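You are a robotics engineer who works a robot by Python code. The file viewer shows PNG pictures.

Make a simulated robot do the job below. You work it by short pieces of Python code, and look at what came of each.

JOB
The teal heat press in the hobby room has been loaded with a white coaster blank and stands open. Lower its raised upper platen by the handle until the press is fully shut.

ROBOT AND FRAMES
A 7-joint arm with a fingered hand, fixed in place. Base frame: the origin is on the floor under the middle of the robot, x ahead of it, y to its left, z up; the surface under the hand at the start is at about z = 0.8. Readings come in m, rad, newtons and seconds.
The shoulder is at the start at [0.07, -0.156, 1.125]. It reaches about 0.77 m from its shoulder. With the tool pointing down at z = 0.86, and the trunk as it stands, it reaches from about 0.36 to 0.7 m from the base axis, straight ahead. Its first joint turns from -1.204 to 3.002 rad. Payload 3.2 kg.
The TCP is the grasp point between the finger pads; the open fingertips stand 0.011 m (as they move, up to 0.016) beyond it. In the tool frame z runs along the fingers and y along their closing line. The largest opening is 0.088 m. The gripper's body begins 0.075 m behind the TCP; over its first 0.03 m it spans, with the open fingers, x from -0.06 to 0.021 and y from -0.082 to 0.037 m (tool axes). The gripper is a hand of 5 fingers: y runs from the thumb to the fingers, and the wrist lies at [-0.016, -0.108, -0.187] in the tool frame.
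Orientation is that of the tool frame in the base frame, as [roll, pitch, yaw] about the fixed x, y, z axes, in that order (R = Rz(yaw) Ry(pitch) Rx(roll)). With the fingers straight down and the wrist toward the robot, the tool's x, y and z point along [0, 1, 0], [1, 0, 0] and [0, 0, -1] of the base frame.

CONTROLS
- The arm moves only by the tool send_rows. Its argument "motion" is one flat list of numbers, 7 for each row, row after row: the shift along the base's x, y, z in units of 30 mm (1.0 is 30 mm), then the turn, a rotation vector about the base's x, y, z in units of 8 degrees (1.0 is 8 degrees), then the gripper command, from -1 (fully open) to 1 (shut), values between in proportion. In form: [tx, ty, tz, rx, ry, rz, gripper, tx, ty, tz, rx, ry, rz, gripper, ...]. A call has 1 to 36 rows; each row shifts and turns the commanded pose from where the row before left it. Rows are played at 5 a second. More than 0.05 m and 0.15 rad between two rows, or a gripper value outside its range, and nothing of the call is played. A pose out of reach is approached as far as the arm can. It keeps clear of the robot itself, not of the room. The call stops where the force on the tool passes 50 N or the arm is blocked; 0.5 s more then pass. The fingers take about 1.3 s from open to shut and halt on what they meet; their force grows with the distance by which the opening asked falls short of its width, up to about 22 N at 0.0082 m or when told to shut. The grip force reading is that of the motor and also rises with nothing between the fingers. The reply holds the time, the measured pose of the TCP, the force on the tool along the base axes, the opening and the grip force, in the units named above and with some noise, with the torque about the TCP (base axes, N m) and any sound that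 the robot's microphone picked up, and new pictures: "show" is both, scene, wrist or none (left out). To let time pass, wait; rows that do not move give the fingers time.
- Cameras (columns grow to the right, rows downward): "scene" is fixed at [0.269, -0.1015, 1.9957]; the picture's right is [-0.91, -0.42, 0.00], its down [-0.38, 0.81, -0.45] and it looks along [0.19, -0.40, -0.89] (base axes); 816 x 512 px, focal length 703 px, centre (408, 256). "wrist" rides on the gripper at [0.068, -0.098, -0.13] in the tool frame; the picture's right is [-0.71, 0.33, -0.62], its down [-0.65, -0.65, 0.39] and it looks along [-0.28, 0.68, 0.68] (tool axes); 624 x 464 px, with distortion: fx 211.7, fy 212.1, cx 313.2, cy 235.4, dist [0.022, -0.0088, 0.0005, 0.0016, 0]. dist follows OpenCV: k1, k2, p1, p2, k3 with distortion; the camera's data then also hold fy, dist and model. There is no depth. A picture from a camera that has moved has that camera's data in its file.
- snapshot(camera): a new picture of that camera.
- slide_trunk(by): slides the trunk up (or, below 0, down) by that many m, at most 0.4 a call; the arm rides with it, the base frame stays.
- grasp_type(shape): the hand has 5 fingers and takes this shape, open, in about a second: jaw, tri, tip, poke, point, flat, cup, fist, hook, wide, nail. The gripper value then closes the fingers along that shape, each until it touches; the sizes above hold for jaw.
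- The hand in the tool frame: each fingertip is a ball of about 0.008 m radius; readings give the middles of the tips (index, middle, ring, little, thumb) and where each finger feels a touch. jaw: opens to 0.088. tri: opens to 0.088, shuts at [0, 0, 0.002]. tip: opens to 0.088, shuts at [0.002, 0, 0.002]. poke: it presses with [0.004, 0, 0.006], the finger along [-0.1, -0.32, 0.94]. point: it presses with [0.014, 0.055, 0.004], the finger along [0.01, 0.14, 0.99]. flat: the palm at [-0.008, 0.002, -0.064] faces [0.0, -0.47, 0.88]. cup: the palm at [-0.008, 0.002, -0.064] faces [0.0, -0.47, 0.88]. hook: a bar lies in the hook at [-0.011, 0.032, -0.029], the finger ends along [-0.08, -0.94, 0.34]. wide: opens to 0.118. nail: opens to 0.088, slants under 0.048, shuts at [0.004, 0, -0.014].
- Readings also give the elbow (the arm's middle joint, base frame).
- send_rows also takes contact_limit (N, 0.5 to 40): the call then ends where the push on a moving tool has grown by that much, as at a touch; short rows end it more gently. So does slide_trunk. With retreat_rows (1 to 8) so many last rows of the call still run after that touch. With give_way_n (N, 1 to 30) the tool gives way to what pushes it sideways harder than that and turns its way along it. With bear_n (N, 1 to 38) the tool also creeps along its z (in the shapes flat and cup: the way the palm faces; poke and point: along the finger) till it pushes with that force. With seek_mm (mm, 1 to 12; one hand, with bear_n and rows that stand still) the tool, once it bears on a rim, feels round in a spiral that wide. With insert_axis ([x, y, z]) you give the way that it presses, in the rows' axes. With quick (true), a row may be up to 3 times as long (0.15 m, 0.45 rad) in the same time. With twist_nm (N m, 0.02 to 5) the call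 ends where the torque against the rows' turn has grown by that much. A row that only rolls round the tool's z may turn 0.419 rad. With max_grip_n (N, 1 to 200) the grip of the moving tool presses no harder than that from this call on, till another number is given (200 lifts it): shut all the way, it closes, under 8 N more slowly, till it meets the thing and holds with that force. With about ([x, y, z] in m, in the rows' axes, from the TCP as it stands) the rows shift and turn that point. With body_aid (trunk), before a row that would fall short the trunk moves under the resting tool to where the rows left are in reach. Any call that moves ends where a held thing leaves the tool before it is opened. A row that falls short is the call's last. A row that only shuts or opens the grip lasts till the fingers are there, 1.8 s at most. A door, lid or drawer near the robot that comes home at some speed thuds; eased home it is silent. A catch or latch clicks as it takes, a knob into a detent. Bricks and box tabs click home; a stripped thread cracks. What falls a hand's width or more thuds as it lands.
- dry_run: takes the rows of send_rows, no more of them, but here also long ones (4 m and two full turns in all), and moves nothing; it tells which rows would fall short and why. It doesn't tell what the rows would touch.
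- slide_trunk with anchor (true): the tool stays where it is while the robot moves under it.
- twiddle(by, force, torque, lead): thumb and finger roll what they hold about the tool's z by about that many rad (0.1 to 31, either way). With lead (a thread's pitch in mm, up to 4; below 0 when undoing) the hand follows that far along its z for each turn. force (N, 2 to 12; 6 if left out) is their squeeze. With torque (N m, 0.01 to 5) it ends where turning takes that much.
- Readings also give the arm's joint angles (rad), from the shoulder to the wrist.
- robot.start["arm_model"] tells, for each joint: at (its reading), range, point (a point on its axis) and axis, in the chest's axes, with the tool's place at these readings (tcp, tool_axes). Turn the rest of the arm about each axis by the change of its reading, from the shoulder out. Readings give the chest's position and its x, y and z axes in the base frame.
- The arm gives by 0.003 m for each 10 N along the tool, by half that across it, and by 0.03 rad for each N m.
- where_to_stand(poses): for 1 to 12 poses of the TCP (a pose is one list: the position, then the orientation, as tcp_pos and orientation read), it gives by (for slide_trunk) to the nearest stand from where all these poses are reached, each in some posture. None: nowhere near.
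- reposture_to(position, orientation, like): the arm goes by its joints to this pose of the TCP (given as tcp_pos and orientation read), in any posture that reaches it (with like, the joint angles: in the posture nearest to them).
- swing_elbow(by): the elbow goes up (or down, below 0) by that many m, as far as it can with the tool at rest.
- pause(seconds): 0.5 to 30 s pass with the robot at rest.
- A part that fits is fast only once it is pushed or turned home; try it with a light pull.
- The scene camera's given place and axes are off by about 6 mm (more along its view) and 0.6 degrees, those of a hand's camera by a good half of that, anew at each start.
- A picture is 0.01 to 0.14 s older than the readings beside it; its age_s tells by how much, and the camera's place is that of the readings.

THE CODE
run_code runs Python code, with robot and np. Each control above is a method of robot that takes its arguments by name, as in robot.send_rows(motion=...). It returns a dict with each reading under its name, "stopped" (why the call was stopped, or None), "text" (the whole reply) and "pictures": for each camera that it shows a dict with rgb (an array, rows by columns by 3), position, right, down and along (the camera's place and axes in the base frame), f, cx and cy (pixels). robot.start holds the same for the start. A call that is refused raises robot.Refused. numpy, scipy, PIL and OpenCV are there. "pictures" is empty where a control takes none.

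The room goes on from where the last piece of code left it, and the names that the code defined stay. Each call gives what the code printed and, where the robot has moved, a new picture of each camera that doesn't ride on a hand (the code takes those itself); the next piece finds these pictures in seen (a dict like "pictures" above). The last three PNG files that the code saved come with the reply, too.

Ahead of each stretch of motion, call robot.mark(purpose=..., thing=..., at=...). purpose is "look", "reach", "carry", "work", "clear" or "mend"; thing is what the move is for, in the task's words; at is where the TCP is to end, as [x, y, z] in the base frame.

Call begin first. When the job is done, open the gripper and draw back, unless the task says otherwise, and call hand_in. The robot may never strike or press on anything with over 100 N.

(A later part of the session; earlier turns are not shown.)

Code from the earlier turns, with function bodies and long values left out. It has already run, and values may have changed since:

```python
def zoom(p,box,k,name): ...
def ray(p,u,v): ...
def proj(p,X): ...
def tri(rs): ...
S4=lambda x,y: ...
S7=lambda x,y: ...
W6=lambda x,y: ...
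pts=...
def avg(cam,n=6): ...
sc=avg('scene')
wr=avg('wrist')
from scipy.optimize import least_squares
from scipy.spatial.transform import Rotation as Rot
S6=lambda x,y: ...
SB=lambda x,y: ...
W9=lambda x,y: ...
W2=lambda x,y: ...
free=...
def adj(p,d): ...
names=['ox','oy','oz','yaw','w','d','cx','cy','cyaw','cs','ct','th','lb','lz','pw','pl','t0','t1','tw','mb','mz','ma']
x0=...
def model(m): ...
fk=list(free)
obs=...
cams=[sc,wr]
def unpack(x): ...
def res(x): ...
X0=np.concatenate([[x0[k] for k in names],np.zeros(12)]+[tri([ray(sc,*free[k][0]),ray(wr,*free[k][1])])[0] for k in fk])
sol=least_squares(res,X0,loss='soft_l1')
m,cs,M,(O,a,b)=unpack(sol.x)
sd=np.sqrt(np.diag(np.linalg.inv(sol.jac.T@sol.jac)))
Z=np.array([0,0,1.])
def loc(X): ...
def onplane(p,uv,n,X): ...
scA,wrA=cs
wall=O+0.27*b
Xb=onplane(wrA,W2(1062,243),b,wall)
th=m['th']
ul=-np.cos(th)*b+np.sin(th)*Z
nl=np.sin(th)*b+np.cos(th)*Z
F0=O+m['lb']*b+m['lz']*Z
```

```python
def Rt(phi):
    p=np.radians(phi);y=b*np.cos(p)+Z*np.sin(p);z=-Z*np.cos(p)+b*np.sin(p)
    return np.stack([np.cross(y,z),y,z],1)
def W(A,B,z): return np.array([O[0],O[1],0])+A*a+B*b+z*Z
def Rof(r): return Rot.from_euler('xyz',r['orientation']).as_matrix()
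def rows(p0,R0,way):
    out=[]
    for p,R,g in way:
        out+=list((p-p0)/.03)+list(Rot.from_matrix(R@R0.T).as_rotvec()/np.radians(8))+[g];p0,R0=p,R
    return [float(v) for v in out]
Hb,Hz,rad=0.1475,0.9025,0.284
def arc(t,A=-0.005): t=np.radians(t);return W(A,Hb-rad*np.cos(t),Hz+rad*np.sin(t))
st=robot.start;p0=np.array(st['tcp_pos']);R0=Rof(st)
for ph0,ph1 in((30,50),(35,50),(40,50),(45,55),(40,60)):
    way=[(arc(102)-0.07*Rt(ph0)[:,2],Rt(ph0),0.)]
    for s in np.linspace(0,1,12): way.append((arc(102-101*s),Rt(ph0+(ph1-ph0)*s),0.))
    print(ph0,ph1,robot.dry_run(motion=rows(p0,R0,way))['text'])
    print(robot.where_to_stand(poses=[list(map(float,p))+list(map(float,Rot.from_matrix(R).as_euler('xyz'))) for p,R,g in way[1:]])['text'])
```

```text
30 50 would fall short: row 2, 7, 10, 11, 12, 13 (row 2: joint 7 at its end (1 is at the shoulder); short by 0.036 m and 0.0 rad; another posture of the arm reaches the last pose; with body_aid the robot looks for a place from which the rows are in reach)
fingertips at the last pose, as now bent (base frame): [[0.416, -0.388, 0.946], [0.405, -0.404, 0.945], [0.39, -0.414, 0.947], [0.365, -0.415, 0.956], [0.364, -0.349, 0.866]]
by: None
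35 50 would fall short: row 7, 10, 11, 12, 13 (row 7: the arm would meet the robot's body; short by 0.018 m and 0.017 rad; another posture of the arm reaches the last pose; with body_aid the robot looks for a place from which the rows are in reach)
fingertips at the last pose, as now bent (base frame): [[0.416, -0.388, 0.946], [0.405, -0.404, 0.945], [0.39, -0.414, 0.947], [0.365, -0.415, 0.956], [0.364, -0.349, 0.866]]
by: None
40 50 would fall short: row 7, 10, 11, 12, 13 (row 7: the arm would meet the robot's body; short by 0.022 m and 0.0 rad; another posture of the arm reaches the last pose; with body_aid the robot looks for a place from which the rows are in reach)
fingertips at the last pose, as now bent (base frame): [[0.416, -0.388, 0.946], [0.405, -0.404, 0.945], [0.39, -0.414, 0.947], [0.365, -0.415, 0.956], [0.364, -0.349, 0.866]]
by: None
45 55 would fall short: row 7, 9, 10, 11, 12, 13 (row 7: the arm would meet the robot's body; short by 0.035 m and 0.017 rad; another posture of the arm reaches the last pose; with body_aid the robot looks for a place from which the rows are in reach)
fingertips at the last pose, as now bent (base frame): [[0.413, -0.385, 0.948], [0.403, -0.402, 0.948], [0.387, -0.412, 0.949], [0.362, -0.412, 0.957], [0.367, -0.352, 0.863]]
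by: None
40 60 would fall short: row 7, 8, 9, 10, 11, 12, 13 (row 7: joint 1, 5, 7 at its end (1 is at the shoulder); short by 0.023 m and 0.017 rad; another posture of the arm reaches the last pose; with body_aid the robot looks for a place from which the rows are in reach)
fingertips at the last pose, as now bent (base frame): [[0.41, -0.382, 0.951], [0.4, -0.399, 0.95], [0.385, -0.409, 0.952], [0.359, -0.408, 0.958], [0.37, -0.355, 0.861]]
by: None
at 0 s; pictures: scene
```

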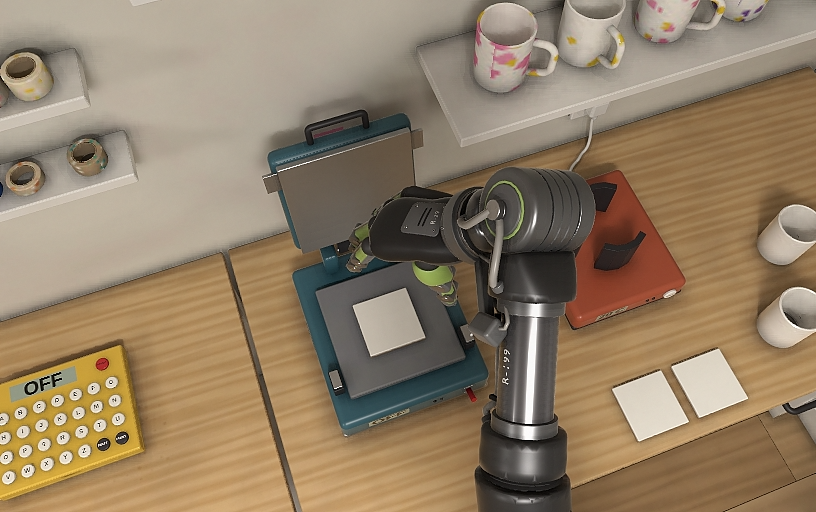

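```python
am=st['arm_model'];q0=np.array(am['at']);rng=np.array(am['range']);AP=np.array(am['point']);AX=np.array(am['axis']);AX/=np.linalg.norm(AX,axis=1)[:,None]
Cp=np.array(st['chest position']);CR=np.array(st['chest axes']).T
def rodr(k,t):
    K=np.array([[0,-k[2],k[1]],[k[2],0,-k[0]],[-k[1],k[0],0]]);return np.eye(3)+np.sin(t)*K+(1-np.cos(t))*K@K
TA=np.array(am['tool_axes']).T
def fk_(q,dz=0):
    R=CR.copy();t=Cp+[0,0,dz];Pj=[];Aj=[]
    for i in range(7):
        Pj.append(R@AP[i]+t);Aj.append(R@AX[i])
        Ri=rodr(AX[i],q[i]-q0[i]);t=t+R@(AP[i]-Ri@AP[i]);R=R@Ri
    return R@np.array(am['tcp'])+t,R@TA,np.array(Pj),np.array(Aj)
print(fk_(q0)[:3])
def ik(p,R,q,dz=0,it=60):
    q=q.copy()
    for i in range(it):
        pp,RR,Pj,Aj=fk_(q,dz)
        e=np.r_[p-pp,0.3*Rot.from_matrix(R@RR.T).as_rotvec()]
        if np.linalg.norm(e)<2e-4: return q,True
        J=np.r_[np.cross(Aj,pp-Pj).T,0.3*Aj.T]
        dq=J.T@np.linalg.solve(J@J.T+1e-4*np.eye(6),e)
        lim=((q<=rng[:,0])&(dq<0))|((q>=rng[:,1])&(dq>0))
        if lim.any():
            J[:,lim]=0;dq=J.T@np.linalg.solve(J@J.T+1e-4*np.eye(6),e)
        dq*=min(1,0.4/max(1e-9,np.abs(dq).max()));q=np.clip(q+dq,rng[:,0],rng[:,1])
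    return q,False
rs=np.random.default_rng(0)
np.set_printoptions(suppress=True,linewidth=170)
def sols(p,R,dz,n=60):
    out=[]
    for i in range(n):
        q,ok=ik(p,R,rs.uniform(rng[:,0],rng[:,1]),dz)
        if ok and all(np.abs(q-o).max()>.4 for o in out):out.append(q)
    return sorted(out,key=lambda q:q[2])
for t,ph in((102,40),(50,30),(1,30),(1,45)):
  for dz in (0.08,):
    print('t',t,'phi',ph,'dz',dz)
    for q in sols(arc(t),Rt(ph),dz): 
        Pj=fk_(q,dz)[2];print('  ',q.round(2),Pj[3].round(3),Pj[5].round(3))
```

```text
(array([ 0.3960913 , -0.37118306,  1.34116451]), array([[-3.00840000e-04,  1.00000037e+00,  5.99440000e-04],
       [ 1.00000402e+00,  2.98740000e-04, -1.40018000e-03],
       [-1.39985000e-03,  6.00700000e-04, -1.00000419e+00]]), array([[ 0.06938242, -0.09031448,  1.12505522],
       [ 0.06936933, -0.15591462,  1.12506338],
       [ 0.10259034, -0.15071436,  1.19156084],
       [ 0.18253411, -0.16654916,  1.34781503],
       [ 0.2225438 , -0.22545726,  1.41922071],
       [ 0.28824418, -0.387223  ,  1.52797476],
       [ 0.32143099, -0.38726818,  1.48406466]]))
t 102 phi 40 dz 0.08
   [ 1.17  0.47 -2.57  0.87  2.8  -0.69 -0.06] [ 0.276 -0.282  1.143] [ 0.475 -0.484  1.254]
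   [ 1.21  0.42 -2.46  0.87 -0.4   0.67  3.  ] [ 0.283 -0.273  1.148] [ 0.475 -0.484  1.254]
   [-0.97  2.09 -2.46  0.87 -2.35 -0.48  1.29] [ 0.196 -0.363  1.265] [ 0.475 -0.483  1.254]
   [-1.15  2.02 -2.09  0.87  0.69  0.54 -1.98] [ 0.193 -0.369  1.245] [ 0.475 -0.484  1.254]
   [ 1.74  0.2  -1.5   0.87  2.21 -0.37 -0.86] [ 0.305 -0.232  1.242] [ 0.475 -0.484  1.254]
   [ 1.91  0.24 -1.19  0.87 -1.04  0.25  2.01] [ 0.294 -0.24   1.274] [ 0.475 -0.484  1.254]
   [ 2.12  0.37 -0.78  0.87  2.39 -0.08 -1.91] [ 0.271 -0.265  1.306] [ 0.475 -0.484  1.254]
   [ 2.14  0.38 -0.76  0.87 -0.64  0.07  1.09] [ 0.269 -0.267  1.307] [ 0.475 -0.483  1.254]
   [ 2.16  0.41 -0.7   0.87  2.85 -0.06 -2.48] [ 0.265 -0.272  1.31 ] [ 0.475 -0.484  1.254]
   [ 2.19  0.44 -0.63  0.87  0.24  0.06  0.05] [ 0.26  -0.277  1.313] [ 0.475 -0.483  1.254]
   [ 2.3   0.65 -0.25  0.87  1.05  0.2  -1.22] [ 0.232 -0.311  1.314] [ 0.475 -0.484  1.254]
   [ 2.32  0.7  -0.15  0.87 -2.1  -0.24  1.81] [ 0.225 -0.32   1.311] [ 0.475 -0.483  1.254]
   [ 2.2   1.03  0.61  0.87  0.81  0.47 -1.82] [ 0.197 -0.361  1.269] [ 0.475 -0.483  1.254]
   [ 1.96  1.13  1.1   0.87  0.68  0.55 -2.  ] [ 0.193 -0.37   1.242] [ 0.475 -0.484  1.254]
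   [ 1.51  1.14  1.89  0.87  0.49  0.64 -2.24] [ 0.197 -0.371  1.205] [ 0.475 -0.484  1.254]
   [ 1.39  1.12  2.09  0.87 -2.7  -0.66  0.84] [ 0.199 -0.369  1.196] [ 0.475 -0.483  1.254]
   [ 1.29  1.09  2.29  0.87  0.38  0.68 -2.37] [ 0.203 -0.366  1.186] [ 0.475 -0.484  1.254]
t 50 phi 30 dz 0.08
   [-0.29  0.98 -2.5   2.22 -2.86 -1.39  0.87] [ 0.055 -0.372  1.079] [ 0.316 -0.324  1.228]
   [-0.29  0.98 -2.5   2.22  0.28  1.39 -2.27] [ 0.055 -0.372  1.079] [ 0.316 -0.324  1.228]
   [ 0.81 -0.38 -2.29  2.22  2.64 -1.21 -0.53] [ 0.254 -0.083  1.053] [ 0.316 -0.324  1.228]
   [ 0.81 -0.39 -2.28  2.22 -0.5   1.21  2.61] [ 0.255 -0.082  1.054] [ 0.316 -0.324  1.228]
   [-1.13  1.26 -1.87  2.22 -2.68 -1.26  1.23] [ 0.026 -0.401  1.176] [ 0.316 -0.324  1.228]
   [-1.14  1.26 -1.86  2.22  0.46  1.26 -1.91] [ 0.026 -0.401  1.177] [ 0.316 -0.324  1.228]
   [ 2.5  -0.4  -0.87  2.22  2.77 -0.49 -2.1 ] [ 0.226 -0.079  1.385] [ 0.316 -0.324  1.228]
   [ 2.59 -0.33 -0.81  2.22 -0.27  0.46  0.86] [ 0.214 -0.095  1.4  ] [ 0.316 -0.324  1.228]
   [ 2.76 -0.15 -0.69  2.22  0.01  0.43  0.38] [ 0.183 -0.136  1.427] [ 0.316 -0.324  1.228]
   [ 2.95  0.12 -0.59  2.22  0.37  0.49 -0.25] [ 0.138 -0.2    1.441] [ 0.316 -0.324  1.228]
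   [ 2.8   2.13  0.67  2.22 -2.84 -1.38  0.9 ] [ 0.051 -0.376  1.088] [ 0.316 -0.324  1.228]
   [ 2.27  1.92  1.05  2.22  0.43  1.29 -1.99] [ 0.03  -0.398  1.154] [ 0.316 -0.324  1.228]
   [ 2.22  1.91  1.1   2.22 -2.71 -1.28  1.17] [ 0.029 -0.398  1.159] [ 0.316 -0.324  1.228]
   [ 1.18  1.9   1.99  2.22  0.55  1.15 -1.71] [ 0.022 -0.399  1.237] [ 0.316 -0.324  1.228]
   [ 0.35  2.27  2.56  2.22  0.65  0.9  -1.28] [ 0.041 -0.356  1.353] [ 0.316 -0.324  1.228]
t 1 phi 30 dz 0.08
   [ 2.81  1.32 -0.56  2.32 -0.13  1.39 -0.77] [ 0.108 -0.4    1.243] [ 0.244 -0.252  1.016]
   [ 1.89 -0.38 -0.5   2.32 -2.64 -1.05 -2.37] [ 0.301 -0.076  1.257] [ 0.244 -0.252  1.015]
   [ 1.99 -0.2  -0.42  2.32  0.47  1.13  0.6 ] [ 0.304 -0.117  1.281] [ 0.244 -0.252  1.016]
   [ 2.1   0.07 -0.35  2.32 -2.75 -1.23 -2.79] [ 0.296 -0.182  1.307] [ 0.244 -0.252  1.015]
   [ 2.27  0.58 -0.28  2.32  0.2   1.37 -0.1 ] [ 0.243 -0.298  1.316] [ 0.244 -0.252  1.015]
   [ 2.33  2.47  0.28  2.32 -0.49  1.08 -1.73] [-0.05  -0.316  1.055] [ 0.244 -0.252  1.015]
   [ 1.97  1.91  0.43  2.32  2.81 -1.29  1.91] [ 0.014 -0.394  1.154] [ 0.244 -0.252  1.015]
   [ 1.78  1.81  0.6   2.32 -0.3   1.32 -1.13] [ 0.032 -0.401  1.174] [ 0.244 -0.252  1.015]
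   [ 1.26  1.72  1.08  2.32 -0.25  1.35 -1.02] [ 0.054 -0.405  1.196] [ 0.244 -0.252  1.016]
   [ 0.67  1.7   1.65  2.32 -0.21  1.36 -0.95] [ 0.068 -0.406  1.21 ] [ 0.244 -0.252  1.016]
   [-0.    1.74  2.29  2.32 -0.17  1.38 -0.86] [ 0.088 -0.404  1.227] [ 0.244 -0.252  1.015]
t 1 phi 45 dz 0.08
   [ 2.97  1.61 -0.8   2.21  2.59 -1.61  2.28] [ 0.083 -0.403  1.171] [ 0.229 -0.236  0.963]
   [ 2.97  1.61 -0.8   2.21 -0.55  1.6  -0.86] [ 0.083 -0.403  1.171] [ 0.229 -0.236  0.963]
   [ 1.69 -0.39 -0.45  2.22 -2.3  -1.31 -2.44] [ 0.305 -0.072  1.207] [ 0.229 -0.236  0.963]
   [ 1.85  0.02 -0.28  2.21  0.61  1.56  0.42] [ 0.316 -0.168  1.246] [ 0.229 -0.236  0.963]
   [ 2.01  0.87 -0.07  2.21 -0.02  1.78 -0.27] [ 0.225 -0.347  1.246] [ 0.229 -0.236  0.963]
   [ 2.31  2.33  0.08  2.21  2.21 -1.19  1.82] [-0.037 -0.338  1.07 ] [ 0.229 -0.236  0.963]
   [ 1.97  1.38  0.13  2.21  2.74 -1.69  2.44] [ 0.128 -0.399  1.199] [ 0.229 -0.236  0.963]
   [ 2.34  2.56  0.13  2.21 -1.02  1.02 -1.45] [-0.059 -0.295  1.041] [ 0.229 -0.236  0.963]
   [ 1.95  1.4   0.15  2.21 -0.42  1.68 -0.71] [ 0.123 -0.4    1.197] [ 0.229 -0.236  0.963]
   [ 1.13  1.53  1.02  2.21 -0.52  1.63 -0.83] [ 0.093 -0.403  1.178] [ 0.229 -0.236  0.963]
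   [ 0.45  1.54  1.7   2.21  2.61 -1.62  2.3 ] [ 0.088 -0.403  1.175] [ 0.229 -0.236  0.963]
   [ 0.24  1.54  1.92  2.21 -0.54  1.61 -0.85] [ 0.087 -0.403  1.174] [ 0.229 -0.236  0.963]
   [-0.28  1.52  2.45  2.21 -0.55  1.6  -0.87] [ 0.082 -0.403  1.17 ] [ 0.229 -0.236  0.963]
   [-0.31  1.52  2.47  2.21  2.59 -1.6   2.27] [ 0.081 -0.403  1.17 ] [ 0.229 -0.236  0.963]
at 0 s; pictures: none, as the robot has not moved
```

```python
def pose(p,R): return list(map(float,p))+list(map(float,Rot.from_matrix(R).as_euler('xyz')))
for t,phs in((102,(30,35,40,45,55)),(75,(20,30,40)),(50,(10,20,30,40)),(25,(10,20,30,40)),(1,(10,20,30,35,40,50))):
    print(t,[(ph,robot.where_to_stand(poses=[pose(arc(t),Rt(ph))])['text']) for ph in phs])
```

```text
102 [(30, 'by: None'), (35, 'by: None'), (40, 'by: None'), (45, 'by: None'), (55, 'by: 0.0')]
75 [(20, 'by: 0.0'), (30, 'by: 0.0'), (40, 'by: 0.0')]
50 [(10, 'by: 0.0'), (20, 'by: 0.0'), (30, 'by: 0.0'), (40, 'by: 0.0')]
25 [(10, 'by: 0.0'), (20, 'by: 0.0'), (30, 'by: -0.1'), (40, 'by: -0.2')]
1 [(10, 'by: 0.0'), (20, 'by: 0.0'), (30, 'by: -0.3'), (35, 'by: -0.3'), (40, 'by: 0.0'), (50, 'by: 0.0')]
at 0 s; pictures: scene
```

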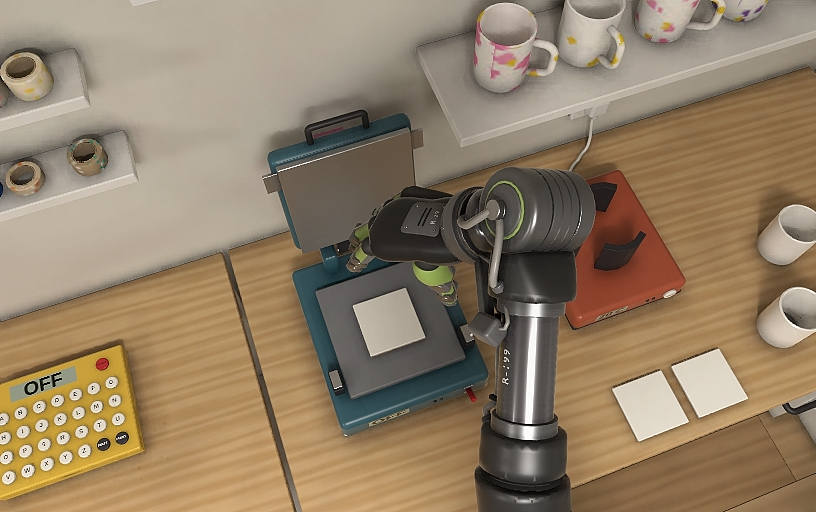

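```python
def Rg(phi,gam=0): return Rt(phi)@Rot.from_rotvec([0,np.radians(gam),0]).as_matrix()
import re,time
def test(phs,gam,dz,pre=[]):
    ts=np.linspace(102,0,18);ph=np.interp(-ts,[-102,-75,-50,-25,0],phs);ga=np.interp(-ts,[-102,-75,-50,-25,0],gam*np.ones(5))
    way=list(pre)+[(arc(102)-0.07*Rg(ph[0],ga[0])[:,2]-dz*Z,Rg(ph[0],ga[0]),0.)]+[(arc(t)-dz*Z,Rg(p,g),0.) for t,p,g in zip(ts,ph,ga)]
    return robot.dry_run(motion=rows(p0,R0,way))['text'].split('\n')[0][:150]
t0=time.time()
print(Rg(40,20)@[-.016,-.108,-.187]@a)
for phs in([40,30,20,20,30],[40,40,40,40,40],[42,45,50,55,55],[45,55,60,60,60]):
  for gam in(0,-20,20):
    print(phs,gam,test(phs,gam,0.085))
print(time.time()-t0)
```

```text
0.07899284873447454
[40, 30, 20, 20, 30] 0 would fall short: row 12 (row 12: the arm would meet the robot's body; short by 0.02 m and 0.0 rad; another posture of the arm reaches the last pose; 
[40, 30, 20, 20, 30] -20 would fall short: row 1, 2, 3, 9, 12, 13, 14, 15, 16, 17, 18, 19 (row 1: joint 7 at its end (1 is at the shoulder); short by 0.007 m and 0.017 rad; an
[40, 30, 20, 20, 30] 20 every row is in reach
[40, 40, 40, 40, 40] 0 would fall short: row 15, 16, 17, 18, 19 (row 15: joint 4, 5, 7 at its end (1 is at the shoulder); short by 0.021 m and 0.017 rad; another posture of 
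[40, 40, 40, 40, 40] -20 would fall short: row 1, 2, 3, 8, 10, 11, 12, 13, 14, 15, 16, 17, 18, 19 (row 1: joint 7 at its end (1 is at the shoulder); short by 0.007 m and 0.017
[40, 40, 40, 40, 40] 20 every row is in reach
[42, 45, 50, 55, 55] 0 would fall short: row 10, 11, 12, 13, 14, 15, 16, 17, 18, 19 (row 10: joint 5, 7 at its end (1 is at the shoulder); short by 0.03 m and 0.035 rad; ano
[42, 45, 50, 55, 55] -20 would fall short: row 1, 2, 3, 7, 9, 10, 11, 12, 13, 14, 15, 16, 17, 18, 19 (row 1: joint 7 at its end (1 is at the shoulder); short by 0.006 m and 0.
[42, 45, 50, 55, 55] 20 every row is in reach
[45, 55, 60, 60, 60] 0 would fall short: row 8 (row 8: the arm would meet the robot's body; short by 0.02 m and 0.017 rad; another posture of the arm reaches the last pose; 
[45, 55, 60, 60, 60] -20 would fall short: row 2, 3, 7, 8, 9, 10, 11, 12, 13, 14, 15, 16, 17, 18, 19 (row 2: joint 7 at its end (1 is at the shoulder); short by 0.072 m and 0.
[45, 55, 60, 60, 60] 20 every row is in reach
9.7719247341156
at 0 s; pictures: scene
```

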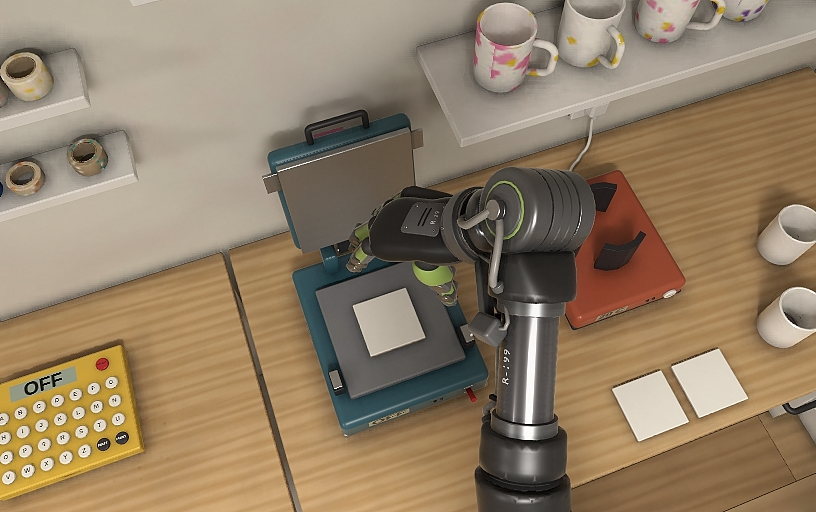

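```python
for dz in (0.085,0.04,0.0):
  for phs in([40,40,40,40,40],[42,45,50,50,50],[45,45,45,45,45]):
    for gam,gpre in((5,25),(10,10),(10,25),(15,15),(20,20)):
        pre=[(arc(102)-0.12*Rg(phs[0],gpre)[:,2]-dz*Z,Rg(phs[0],gpre),0.)]
        print(dz,phs,gam,gpre,test(phs,gam,dz,pre)[:120])
```

```text
0.085 [40, 40, 40, 40, 40] 5 25 every row is in reach
0.085 [40, 40, 40, 40, 40] 10 10 every row is in reach
0.085 [40, 40, 40, 40, 40] 10 25 every row is in reach
0.085 [40, 40, 40, 40, 40] 15 15 every row is in reach
0.085 [40, 40, 40, 40, 40] 20 20 every row is in reach
0.085 [42, 45, 50, 50, 50] 5 25 every row is in reach
0.085 [42, 45, 50, 50, 50] 10 10 every row is in reach
0.085 [42, 45, 50, 50, 50] 10 25 every row is in reach
0.085 [42, 45, 50, 50, 50] 15 15 every row is in reach
0.085 [42, 45, 50, 50, 50] 20 20 every row is in reach
0.085 [45, 45, 45, 45, 45] 5 25 every row is in reach
0.085 [45, 45, 45, 45, 45] 10 10 every row is in reach
0.085 [45, 45, 45, 45, 45] 10 25 every row is in reach
0.085 [45, 45, 45, 45, 45] 15 15 every row is in reach
0.085 [45, 45, 45, 45, 45] 20 20 every row is in reach
0.04 [40, 40, 40, 40, 40] 5 25 would fall short: row 11, 15, 16, 17, 18, 19 (row 11: the arm would meet the robot's body; short by 0.029 m and 0.0 rad;
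0.04 [40, 40, 40, 40, 40] 10 10 would fall short: row 15, 16, 17, 18, 19 (row 15: joint 4 at its end (1 is at the shoulder); short by 0.017 m and 0.0 ra
0.04 [40, 40, 40, 40, 40] 10 25 would fall short: row 15, 16, 17, 18, 19 (row 15: joint 4 at its end (1 is at the shoulder); short by 0.018 m and 0.0 ra
0.04 [40, 40, 40, 40, 40] 15 15 would fall short: row 15, 16, 17, 18 (row 15: joint 4 at its end (1 is at the shoulder); short by 0.009 m and 0.0 rad; a
0.04 [40, 40, 40, 40, 40] 20 20 would fall short: row 16 (row 16: joint 4 at its end (1 is at the shoulder); short by 0.02 m and 0.0 rad; another postur
0.04 [42, 45, 50, 50, 50] 5 25 would fall short: row 15, 16, 17 (row 15: joint 4 at its end (1 is at the shoulder); short by 0.02 m and 0.0 rad; anothe
0.04 [42, 45, 50, 50, 50] 10 10 would fall short: row 15, 16 (row 15: joint 4 at its end (1 is at the shoulder); short by 0.017 m and 0.0 rad; another p
0.04 [42, 45, 50, 50, 50] 10 25 would fall short: row 15, 16 (row 15: joint 4 at its end (1 is at the shoulder); short by 0.018 m and 0.0 rad; another p
0.04 [42, 45, 50, 50, 50] 15 15 every row is in reach
0.04 [42, 45, 50, 50, 50] 20 20 every row is in reach
0.04 [45, 45, 45, 45, 45] 5 25 would fall short: row 15, 16, 17, 18 (row 15: joint 4 at its end (1 is at the shoulder); short by 0.026 m and 0.0 rad; a
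0.04 [45, 45, 45, 45, 45] 10 10 would fall short: row 15, 16, 17, 18 (row 15: joint 4 at its end (1 is at the shoulder); short by 0.021 m and 0.0 rad; a
0.04 [45, 45, 45, 45, 45] 10 25 would fall short: row 15, 16, 17, 18 (row 15: joint 4 at its end (1 is at the shoulder); short by 0.021 m and 0.0 rad; a
0.04 [45, 45, 45, 45, 45] 15 15 would fall short: row 15, 16, 17 (row 15: joint 4 at its end (1 is at the shoulder); short by 0.011 m and 0.0 rad; anoth
0.04 [45, 45, 45, 45, 45] 20 20 every row is in reach
0.0 [40, 40, 40, 40, 40] 5 25 would fall short: row 11, 15, 16, 17, 18, 19, 20 (row 11: the arm would meet the robot's body; short by 0.015 m and 0.0 
0.0 [40, 40, 40, 40, 40] 10 10 would fall short: row 12, 15, 16, 17, 18, 19, 20 (row 12: the arm would meet the robot's body; short by 0.02 m and 0.0 r
0.0 [40, 40, 40, 40, 40] 10 25 would fall short: row 12, 15, 16, 17, 18, 19, 20 (row 12: the arm would meet the robot's body; short by 0.02 m and 0.0 r
0.0 [40, 40, 40, 40, 40] 15 15 would fall short: row 15, 16, 17, 18, 19, 20 (row 15: joint 4 at its end (1 is at the shoulder); short by 0.018 m and 0.
0.0 [40, 40, 40, 40, 40] 20 20 would fall short: row 15, 16, 17, 18, 19, 20 (row 15: joint 4 at its end (1 is at the shoulder); short by 0.011 m and 0.
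0.0 [42, 45, 50, 50, 50] 5 25 would fall short: row 10, 14, 15, 16, 17, 18, 19, 20 (row 10: the arm would meet the robot's body; short by 0.007 m and 
0.0 [42, 45, 50, 50, 50] 10 10 would fall short: row 14, 15, 16, 17, 18, 19, 20 (row 14: joint 4 at its end (1 is at the shoulder); short by 0.007 m an
0.0 [42, 45, 50, 50, 50] 10 25 would fall short: row 14, 15, 16, 17, 18, 19, 20 (row 14: joint 4 at its end (1 is at the shoulder); short by 0.007 m an
0.0 [42, 45, 50, 50, 50] 15 15 would fall short: row 15, 16, 17, 18, 19, 20 (row 15: joint 4 at its end (1 is at the shoulder); short by 0.031 m and 0.
0.0 [42, 45, 50, 50, 50] 20 20 would fall short: row 15, 16, 17, 18 (row 15: joint 4 at its end (1 is at the shoulder); short by 0.02 m and 0.0 rad; an
0.0 [45, 45, 45, 45, 45] 5 25 would fall short: row 11, 14, 15, 16, 17, 18, 19, 20 (row 11: the arm would meet the robot's body; short by 0.029 m and 
0.0 [45, 45, 45, 45, 45] 10 10 would fall short: row 15, 16, 17, 18, 19, 20 (row 15: joint 4 at its end (1 is at the shoulder); short by 0.031 m and 0.
0.0 [45, 45, 45, 45, 45] 10 25 would fall short: row 15, 16, 17, 18, 19, 20 (row 15: joint 4 at its end (1 is at the shoulder); short by 0.031 m and 0.
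0.0 [45, 45, 45, 45, 45] 15 15 would fall short: row 15, 16, 17, 18, 19, 20 (row 15: joint 4 at its end (1 is at the shoulder); short by 0.027 m and 0.
0.0 [45, 45, 45, 45, 45] 20 20 would fall short: row 15, 16, 17, 18, 19 (row 15: joint 4 at its end (1 is at the shoulder); short by 0.017 m and 0.0 ra
at 0 s; pictures: scene
```

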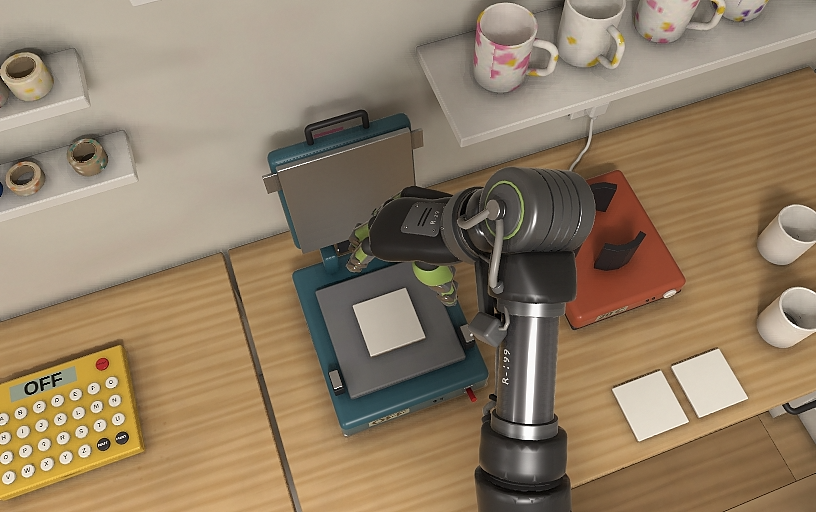

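```python
robot.mark(purpose='reach',thing='handle of the upper platen',at=[float(v) for v in arc(102)])
r=robot.slide_trunk(by=0.085,anchor=True);print(r['text'])
p0=np.array(r['tcp_pos']);R0=Rof(r)
for phs in([40,40,40,40,40],[42,45,50,50,50],[38,45,50,50,50]):
    for gam,gpre in((10,10),(10,20)):
        pre=[(arc(102)-0.12*Rg(phs[0],gpre)[:,2],Rg(phs[0],gpre),0.)]
        print(phs,gam,gpre,test(phs,gam,0,pre)[:120])
```

```text
clock: 1.9
tcp_pos: [0.3974, -0.372, 1.341]
orientation: [3.14, -0.001, 1.57]
wrist_force: [-0.5, 0.1, -0.6]
torque: [-0.03, 0.01, 0.02]
finger_gap: 0.0877
gripper_force: 0.0
shape: jaw
fingertips: [[0.0088, 0.05, -0.0011], [-0.0096, 0.052, 0.003], [-0.0273, 0.0507, -0.0016], [-0.0462, 0.0472, -0.0202], [0.0007, -0.052, 0.0019]]
joint angles: [2.62, -0.262, -1.478, 1.445, -1.955, 1.634, 1.962]
elbow: [0.197, -0.1184, 1.4222]
trunk travel left (down, up): [-0.835, 0.005]
chest position: [-0.0003, -0.0017, 1.2069]
chest axes: [[1.0, 0.0, -0.0004], [0.0, 1.0, 0.0013], [0.0004, -0.0013, 1.0]]
[40, 40, 40, 40, 40] 10 10 every row is in reach
[40, 40, 40, 40, 40] 10 20 every row is in reach
[42, 45, 50, 50, 50] 10 10 every row is in reach
[42, 45, 50, 50, 50] 10 20 every row is in reach
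[38, 45, 50, 50, 50] 10 10 every row is in reach
[38, 45, 50, 50, 50] 10 20 every row is in reach
at 2 s; pictures: scene
```

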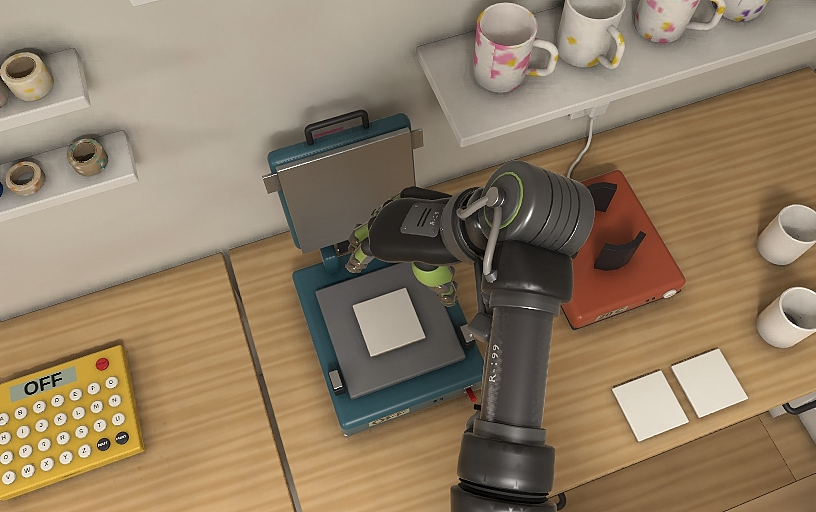

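```python
from scipy.spatial.transform import Slerp
def line(pa,Ra,pb,Rb,n,ga,gb,ease=True):
    sl=Slerp([0,1],Rot.from_matrix([Ra,Rb]));out=[]
    for i in range(1,n+1):
        s=i/n
        if ease:s=0.5*s+0.5*(3*s*s-2*s**3)
        out.append((pa+(pb-pa)*s,sl(s).as_matrix(),ga+(gb-ga)*s))
    return out
Rpre=Rg(40,10);ppre=arc(102)-0.09*Rpre[:,2]
way=line(p0,R0,ppre,Rpre,14,-1,-0.6)
ts=np.linspace(102,0,18)
full=way+[(arc(t),Rg(40+10*(102-t)/102,10),0.) for t in ts]
d=robot.dry_run(motion=rows(p0,R0,full))['text'];print(d)
if d.startswith('every'):
    r=robot.send_rows(motion=rows(p0,R0,way));print(r['text'])
    pc,Rc=ppre,Rpre
    w1=avg('wrist',4);s1=avg('scene',3)
    zoom(w1,(0,0,624,464),2,'a.png');zoom(w1,(180,190,400,400),6,'b.png')
```

```text
every row is in reach
fingertips at the last pose, as now bent (base frame): [[0.414, -0.387, 0.942], [0.407, -0.405, 0.939], [0.393, -0.417, 0.939], [0.367, -0.421, 0.946], [0.365, -0.349, 0.861]]
clock: 5.8
tcp_pos: [0.5787, -0.5856, 1.2479]
orientation: [2.437, -0.136, 0.896]
wrist_force: [-0.4, -0.2, -0.4]
torque: [0.01, 0.03, 0.01]
finger_gap: 0.0651
gripper_force: 0.0
shape: jaw
fingertips: [[0.0081, 0.0391, 0.0013], [-0.0102, 0.0433, 0.0024], [-0.0278, 0.0437, 0.0012], [-0.043, 0.0389, -0.0162], [0.0005, -0.0442, 0.0018]]
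joint angles: [2.229, 0.096, -1.192, 1.283, -0.918, 0.532, 1.761]
elbow: [0.2699, -0.2058, 1.3473]
joints allow a turn about the tool's z of: [1.396, -1.047]
trunk travel left (down, up): [-0.835, 0.005]
chest position: [-0.0, -0.002, 1.2069]
chest axes: [[1.0, 0.0, -0.0007], [0.0, 1.0, 0.0015], [0.0007, -0.0015, 1.0]]
at 6 s; pictures: scene, a.png, b.png
```

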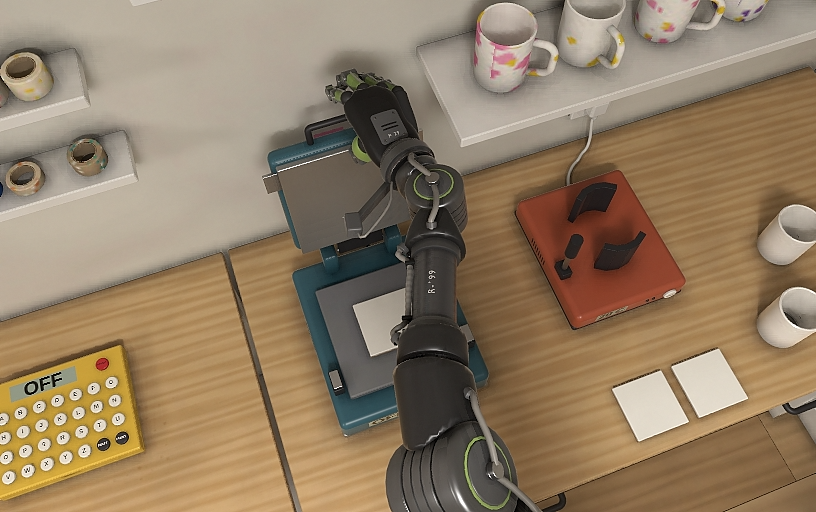

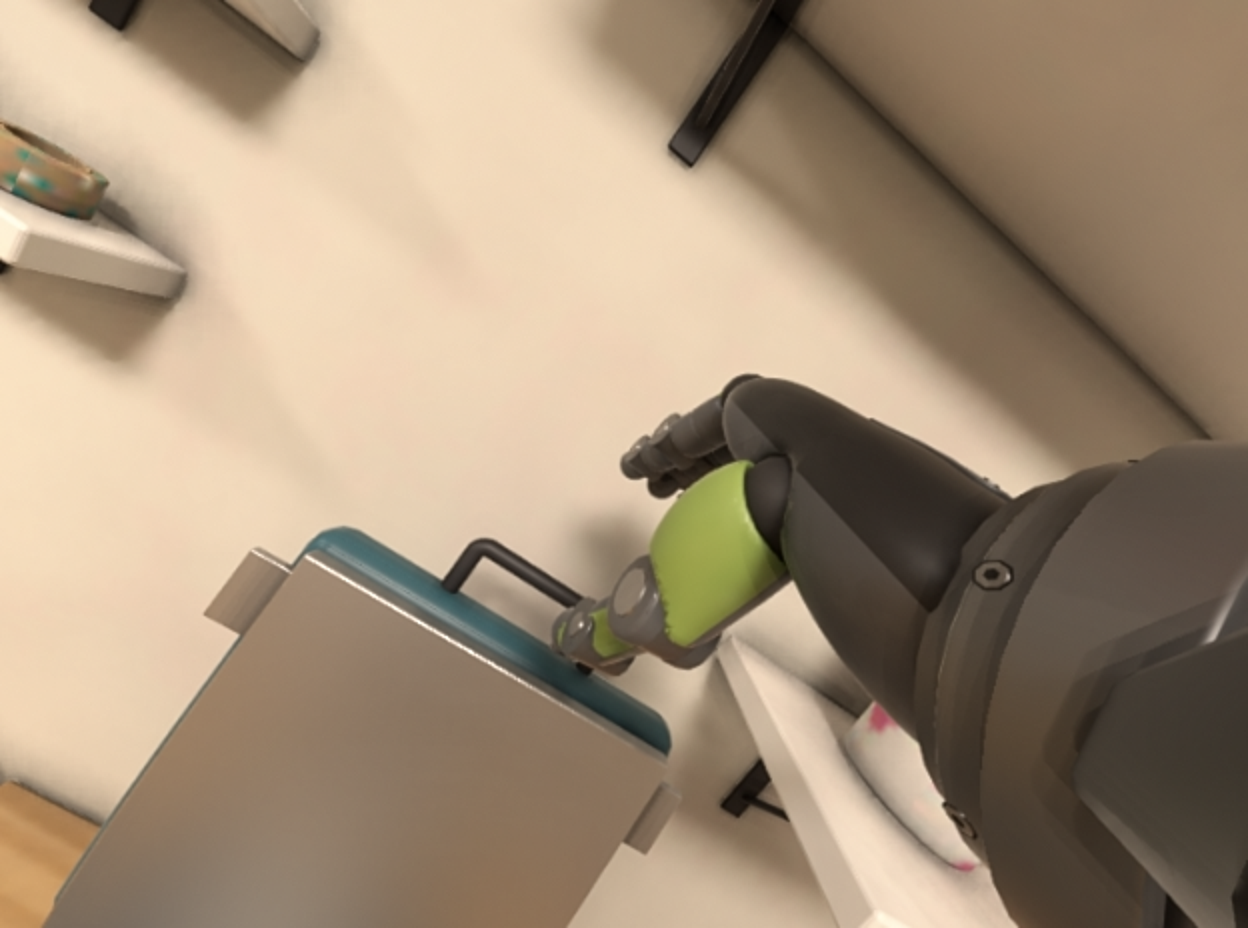

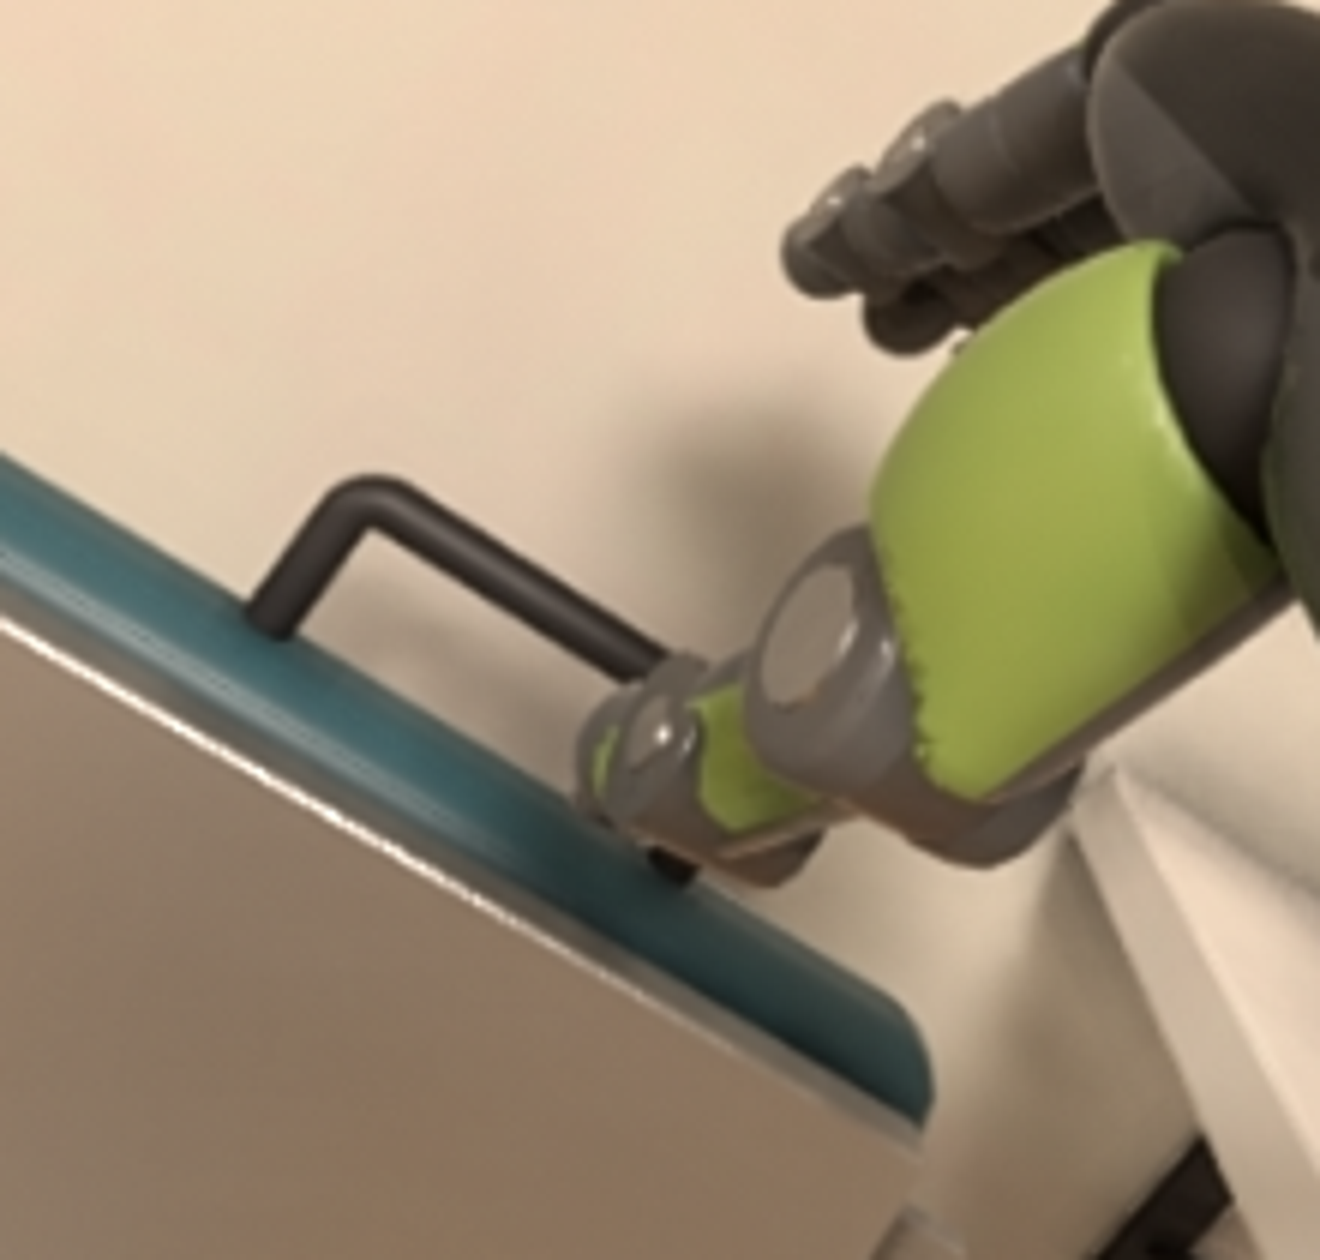

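```python
zoom(w1,(90,250,200,335),10,'a.png');zoom(w1,(290,345,360,440),10,'b.png');zoom(s1,(295,215,425,295),10,'c.png')
```

```text
at 6 s; pictures: a.png, b.png, c.png
```

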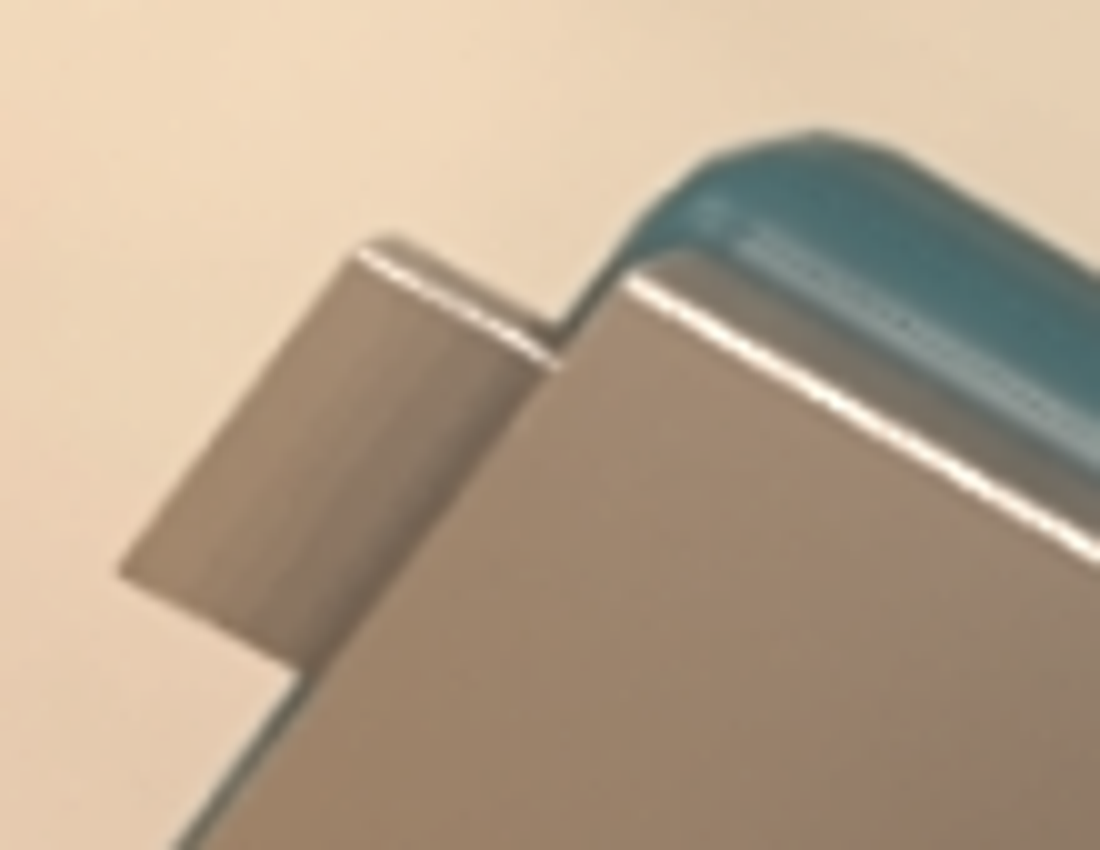

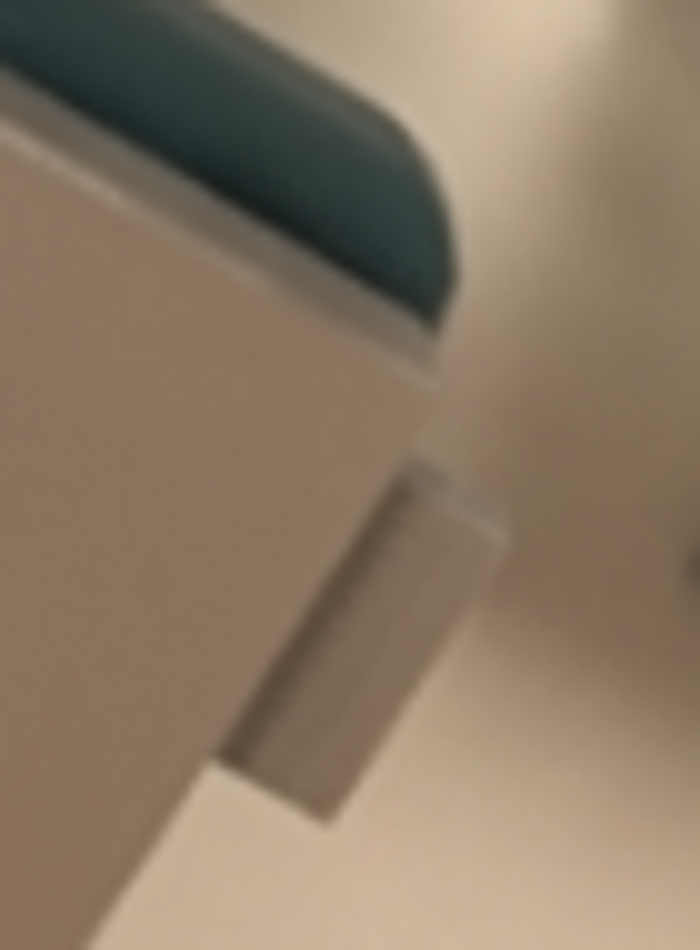

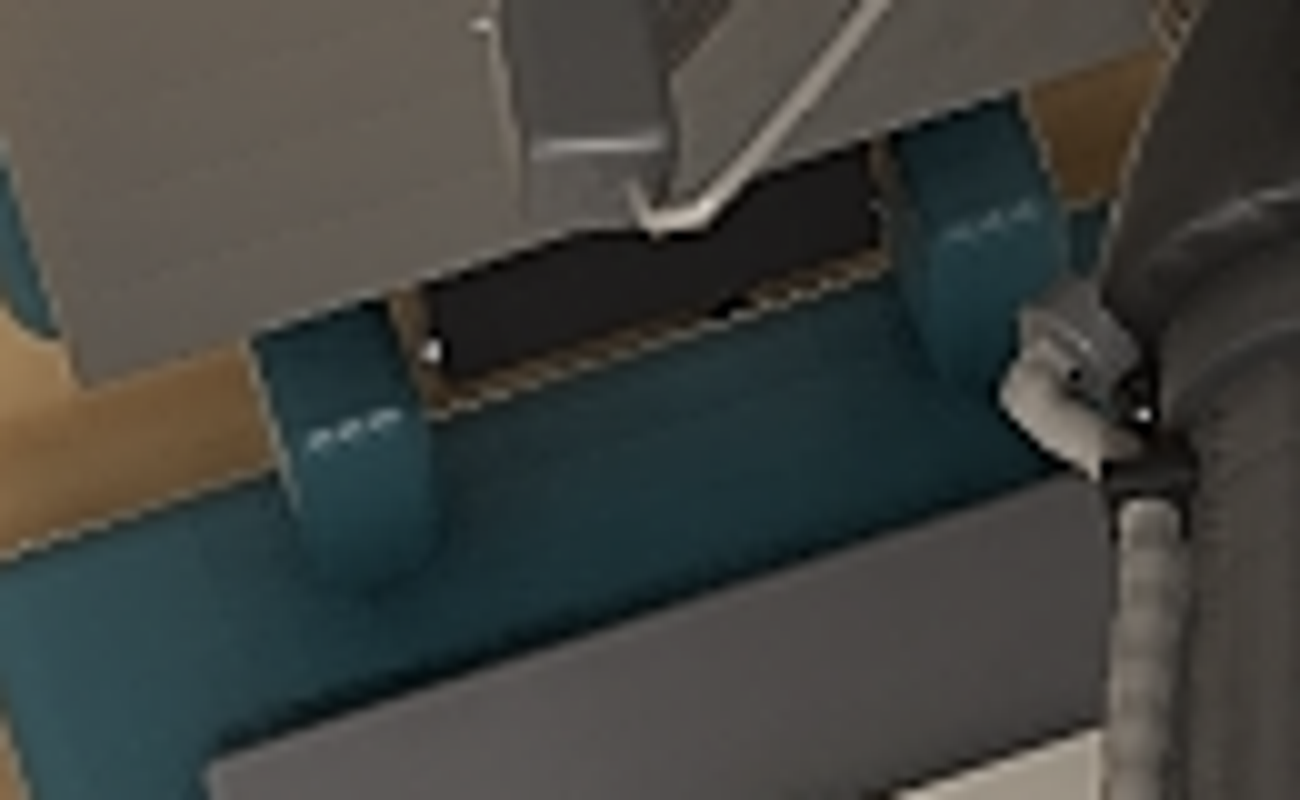

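```python
def adjc(p,d):
    B=np.stack([p['right'],p['down'],p['along']],1);return adj(p,np.r_[B@d[:3],B@d[3:]])
names2=names+['toff','hoff','hl','hw','hb']
x02=dict(m,toff=.008,hoff=.025,hl=.235,hw=.042,hb=.208)
def model2(m):
    M,(O,a,b)=model(m)
    th=m['th'];u=-np.cos(th)*b+np.sin(th)*Z;n=np.sin(th)*b+np.cos(th)*Z;F=O+m['lb']*b+m['lz']*Z
    for k in list(M):
        if k.startswith('tab'):M[k]=M[k]+m['toff']*n
    for s,i in(('L',-1),('R',1)):
        M['hc'+s]=F+i*m['hw']*a+m['hl']*u+m['hoff']*n;M['hb'+s]=F+i*m['hw']*a+m['hb']*u+m['hoff']*n
    M['plat_lowR']=F+m['pw']*a
    return M,(O,a,b)
A10=lambda x,y:(x/10+90,y/10+250);B10=lambda x,y:(x/10+290,y/10+345);C6=lambda x,y:(x/6+180,y/6+190);S14=lambda x,y:(x/14+295,y/14+100)
obs2=obs+[('plat_topL',2,A10(622,277)),('tabL_top',2,A10(352,252)),('tabL_low',2,A10(116,572)),('plat_topR',2,B10(440,388)),('tabR_top',2,B10(508,540)),('tabR_low',2,B10(328,828)),
 ('hcL',2,C6(365,484)),('hbL',2,C6(267,622)),('hbR',2,C6(671,872)),('hcL',0,S14(177,392)),('hcR',0,S14(975,165)),('hbL',0,S14(217,595)),('hbR',0,S14(997,365))]
lines=[('plat_topL','plat_lowL',2,W2(48,927)),('plat_topR','plat_lowR',2,W2(567,927)),('hcL','hcR',2,C6(620,650)),('hcL','hcR',2,C6(450,540)),('hcL','hcR',0,S14(580,277)),('plat_lowL','plat_lowR',0,(295+114,215+4.8))]
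cams=[sc,wr,w1]
def unpack2(x):
    m=dict(zip(names2,x));n=len(names2)
    cs=[adj(sc,x[n:n+6])]+[adjc(c,x[n+6:n+12]) for c in cams[1:]]
    M,fr=model2(m)
    for i,k in enumerate(fk):M[k]=x[n+12+3*i:n+15+3*i]
    return m,cs,M,fr
def res2(x):
    m,cs,M,fr=unpack2(x);n=len(names2)
    r=[(proj(cs[c],M[k])[0]-uv)/0.5 for k,c,uv in obs2]
    for k1,k2,c,uv in lines:
        o,d=ray(cs[c],*uv);N=np.cross(M[k1]-o,M[k2]-o);r.append([d@N/np.linalg.norm(N)*cs[c]['f']/.5])
    r+=[x[n:n+3]/.005,x[n+3:n+6]/.007,x[n+6:n+9]/.003,x[n+9:n+12]/.004,[(m['ct']-.004)/.002,(m['pl']-2*m['d'])/.002,(m['pw']-m['w'])/.002]]
    return np.concatenate(r)
X0=np.concatenate([[x02[k] for k in names2],np.zeros(12)]+[M[k] for k in fk])
sol2=least_squares(res2,X0,loss='soft_l1')
m2,cs2,M2,(O2,a2,b2)=unpack2(sol2.x);sd=np.sqrt(np.diag(np.linalg.inv(sol2.jac.T@sol2.jac)))
print([(k,float(round(m2[k],4)),float(round(sd[i],4))) for i,k in enumerate(names2)])
print(sol2.x[len(names2):len(names2)+12].round(4),sol2.cost,np.abs(sol2.fun).max())
print([(k,c,(sol2.fun[2*i:2*i+2]/2).round(1)) for i,(k,c,uv) in enumerate(obs2) if np.abs(sol2.fun[2*i:2*i+2]).max()>1.5])
for k in ['hcL','hcR','hbL','plat_topL','seam','red','magL']:print(k,M2[k].round(4),np.round([(M2[k]-O2)@a2,(M2[k]-O2)@b2],4))
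def hinge(m,zc):
    th=m['th'];Rm=np.array([[np.cos(th),np.sin(th)],[-np.sin(th),np.cos(th)]])
    pc_=np.array([m['pl']/2,zc]);po=np.array([m['lb'],m['lz']])
    return np.linalg.solve(np.eye(2)-Rm,po-Rm@pc_)
for zc in(.004,.006,m2['mz']-m2['toff']):print(zc,hinge(m2,zc))
print('tab centre closed b',m2['pl']/2-(m2['t0']+m2['t1'])/2,m2['mb'])
print('old est',arc(102,0),'new',(M2['hcL']+M2['hcR'])/2)
```

```text
[('ox', 0.4768, 0.0023), ('oy', -0.4723, 0.0031), ('oz', 0.8844, 0.0073), ('yaw', -0.7894, 0.0039), ('w', 0.0989, 0.001), ('d', 0.0984, 0.001), ('cx', 0.0006, 0.0005), ('cy', 0.0025, 0.001), ('cyaw', 0.0045, 0.0063), ('cs', 0.0479, 0.0005), ('ct', 0.0045, 0.002), ('th', 1.7411, 0.0095), ('lb', 0.1327, 0.002), ('lz', 0.0821, 0.0048), ('pw', 0.0989, 0.0008), ('pl', 0.1974, 0.0025), ('t0', 0.1484, 0.0024), ('t1', 0.1822, 0.0026), ('tw', 0.1218, 0.0009), ('mb', -0.0664, 0.0023), ('mz', 0.0172, 0.0064), ('ma', 0.1132, 0.0012), ('toff', 0.0109, 0.0013), ('hoff', 0.0271, 0.0016), ('hl', 0.2349, 0.0027), ('hw', 0.0421, 0.0004), ('hb', 0.2066, 0.0025)]
[-0.0003  0.0003 -0.0016  0.003  -0.001  -0.0065  0.0005  0.001  -0.0024 -0.0006  0.0004  0.0005] 18.183584023392545 2.0312581114756085
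[('plat_lowL', 1, array([-0.8, -0.1])), ('tabR_top', 1, array([ 0.8, -0.4])), ('shelf', 1, array([0.1, 0.9])), ('hbR', 2, array([-0.4, -1. ]))]
hcL [ 0.6471 -0.584   1.1934] [-0.0421  0.1992]
hcR [ 0.5872 -0.6434  1.1934] [0.0421 0.1992]
hbL [ 0.6437 -0.5806  1.1655] [-0.0421  0.1944]
plat_topL [ 0.6641 -0.5206  1.161 ] [-0.0989  0.1662]
seam [ 0.8311 -0.4987  0.811 ] [-0.2329  0.2682]
red [ 0.2986 -0.4198  0.8551] [ 0.0896 -0.1628]
magL [ 0.5105 -0.3454  0.9016] [-0.1132 -0.0664]
0.004 [0.14859509 0.02869864]
0.006 [0.1477524  0.02969864]
0.006287193255472322 [0.1476314  0.02984224]
tab centre closed b -0.0666551867566184 -0.0663704948865489
old est [ 0.62589009 -0.61918985  1.18029392] new [ 0.61715533 -0.61371424  1.19336905]
at 6 s; pictures: none, as the robot has not moved
```

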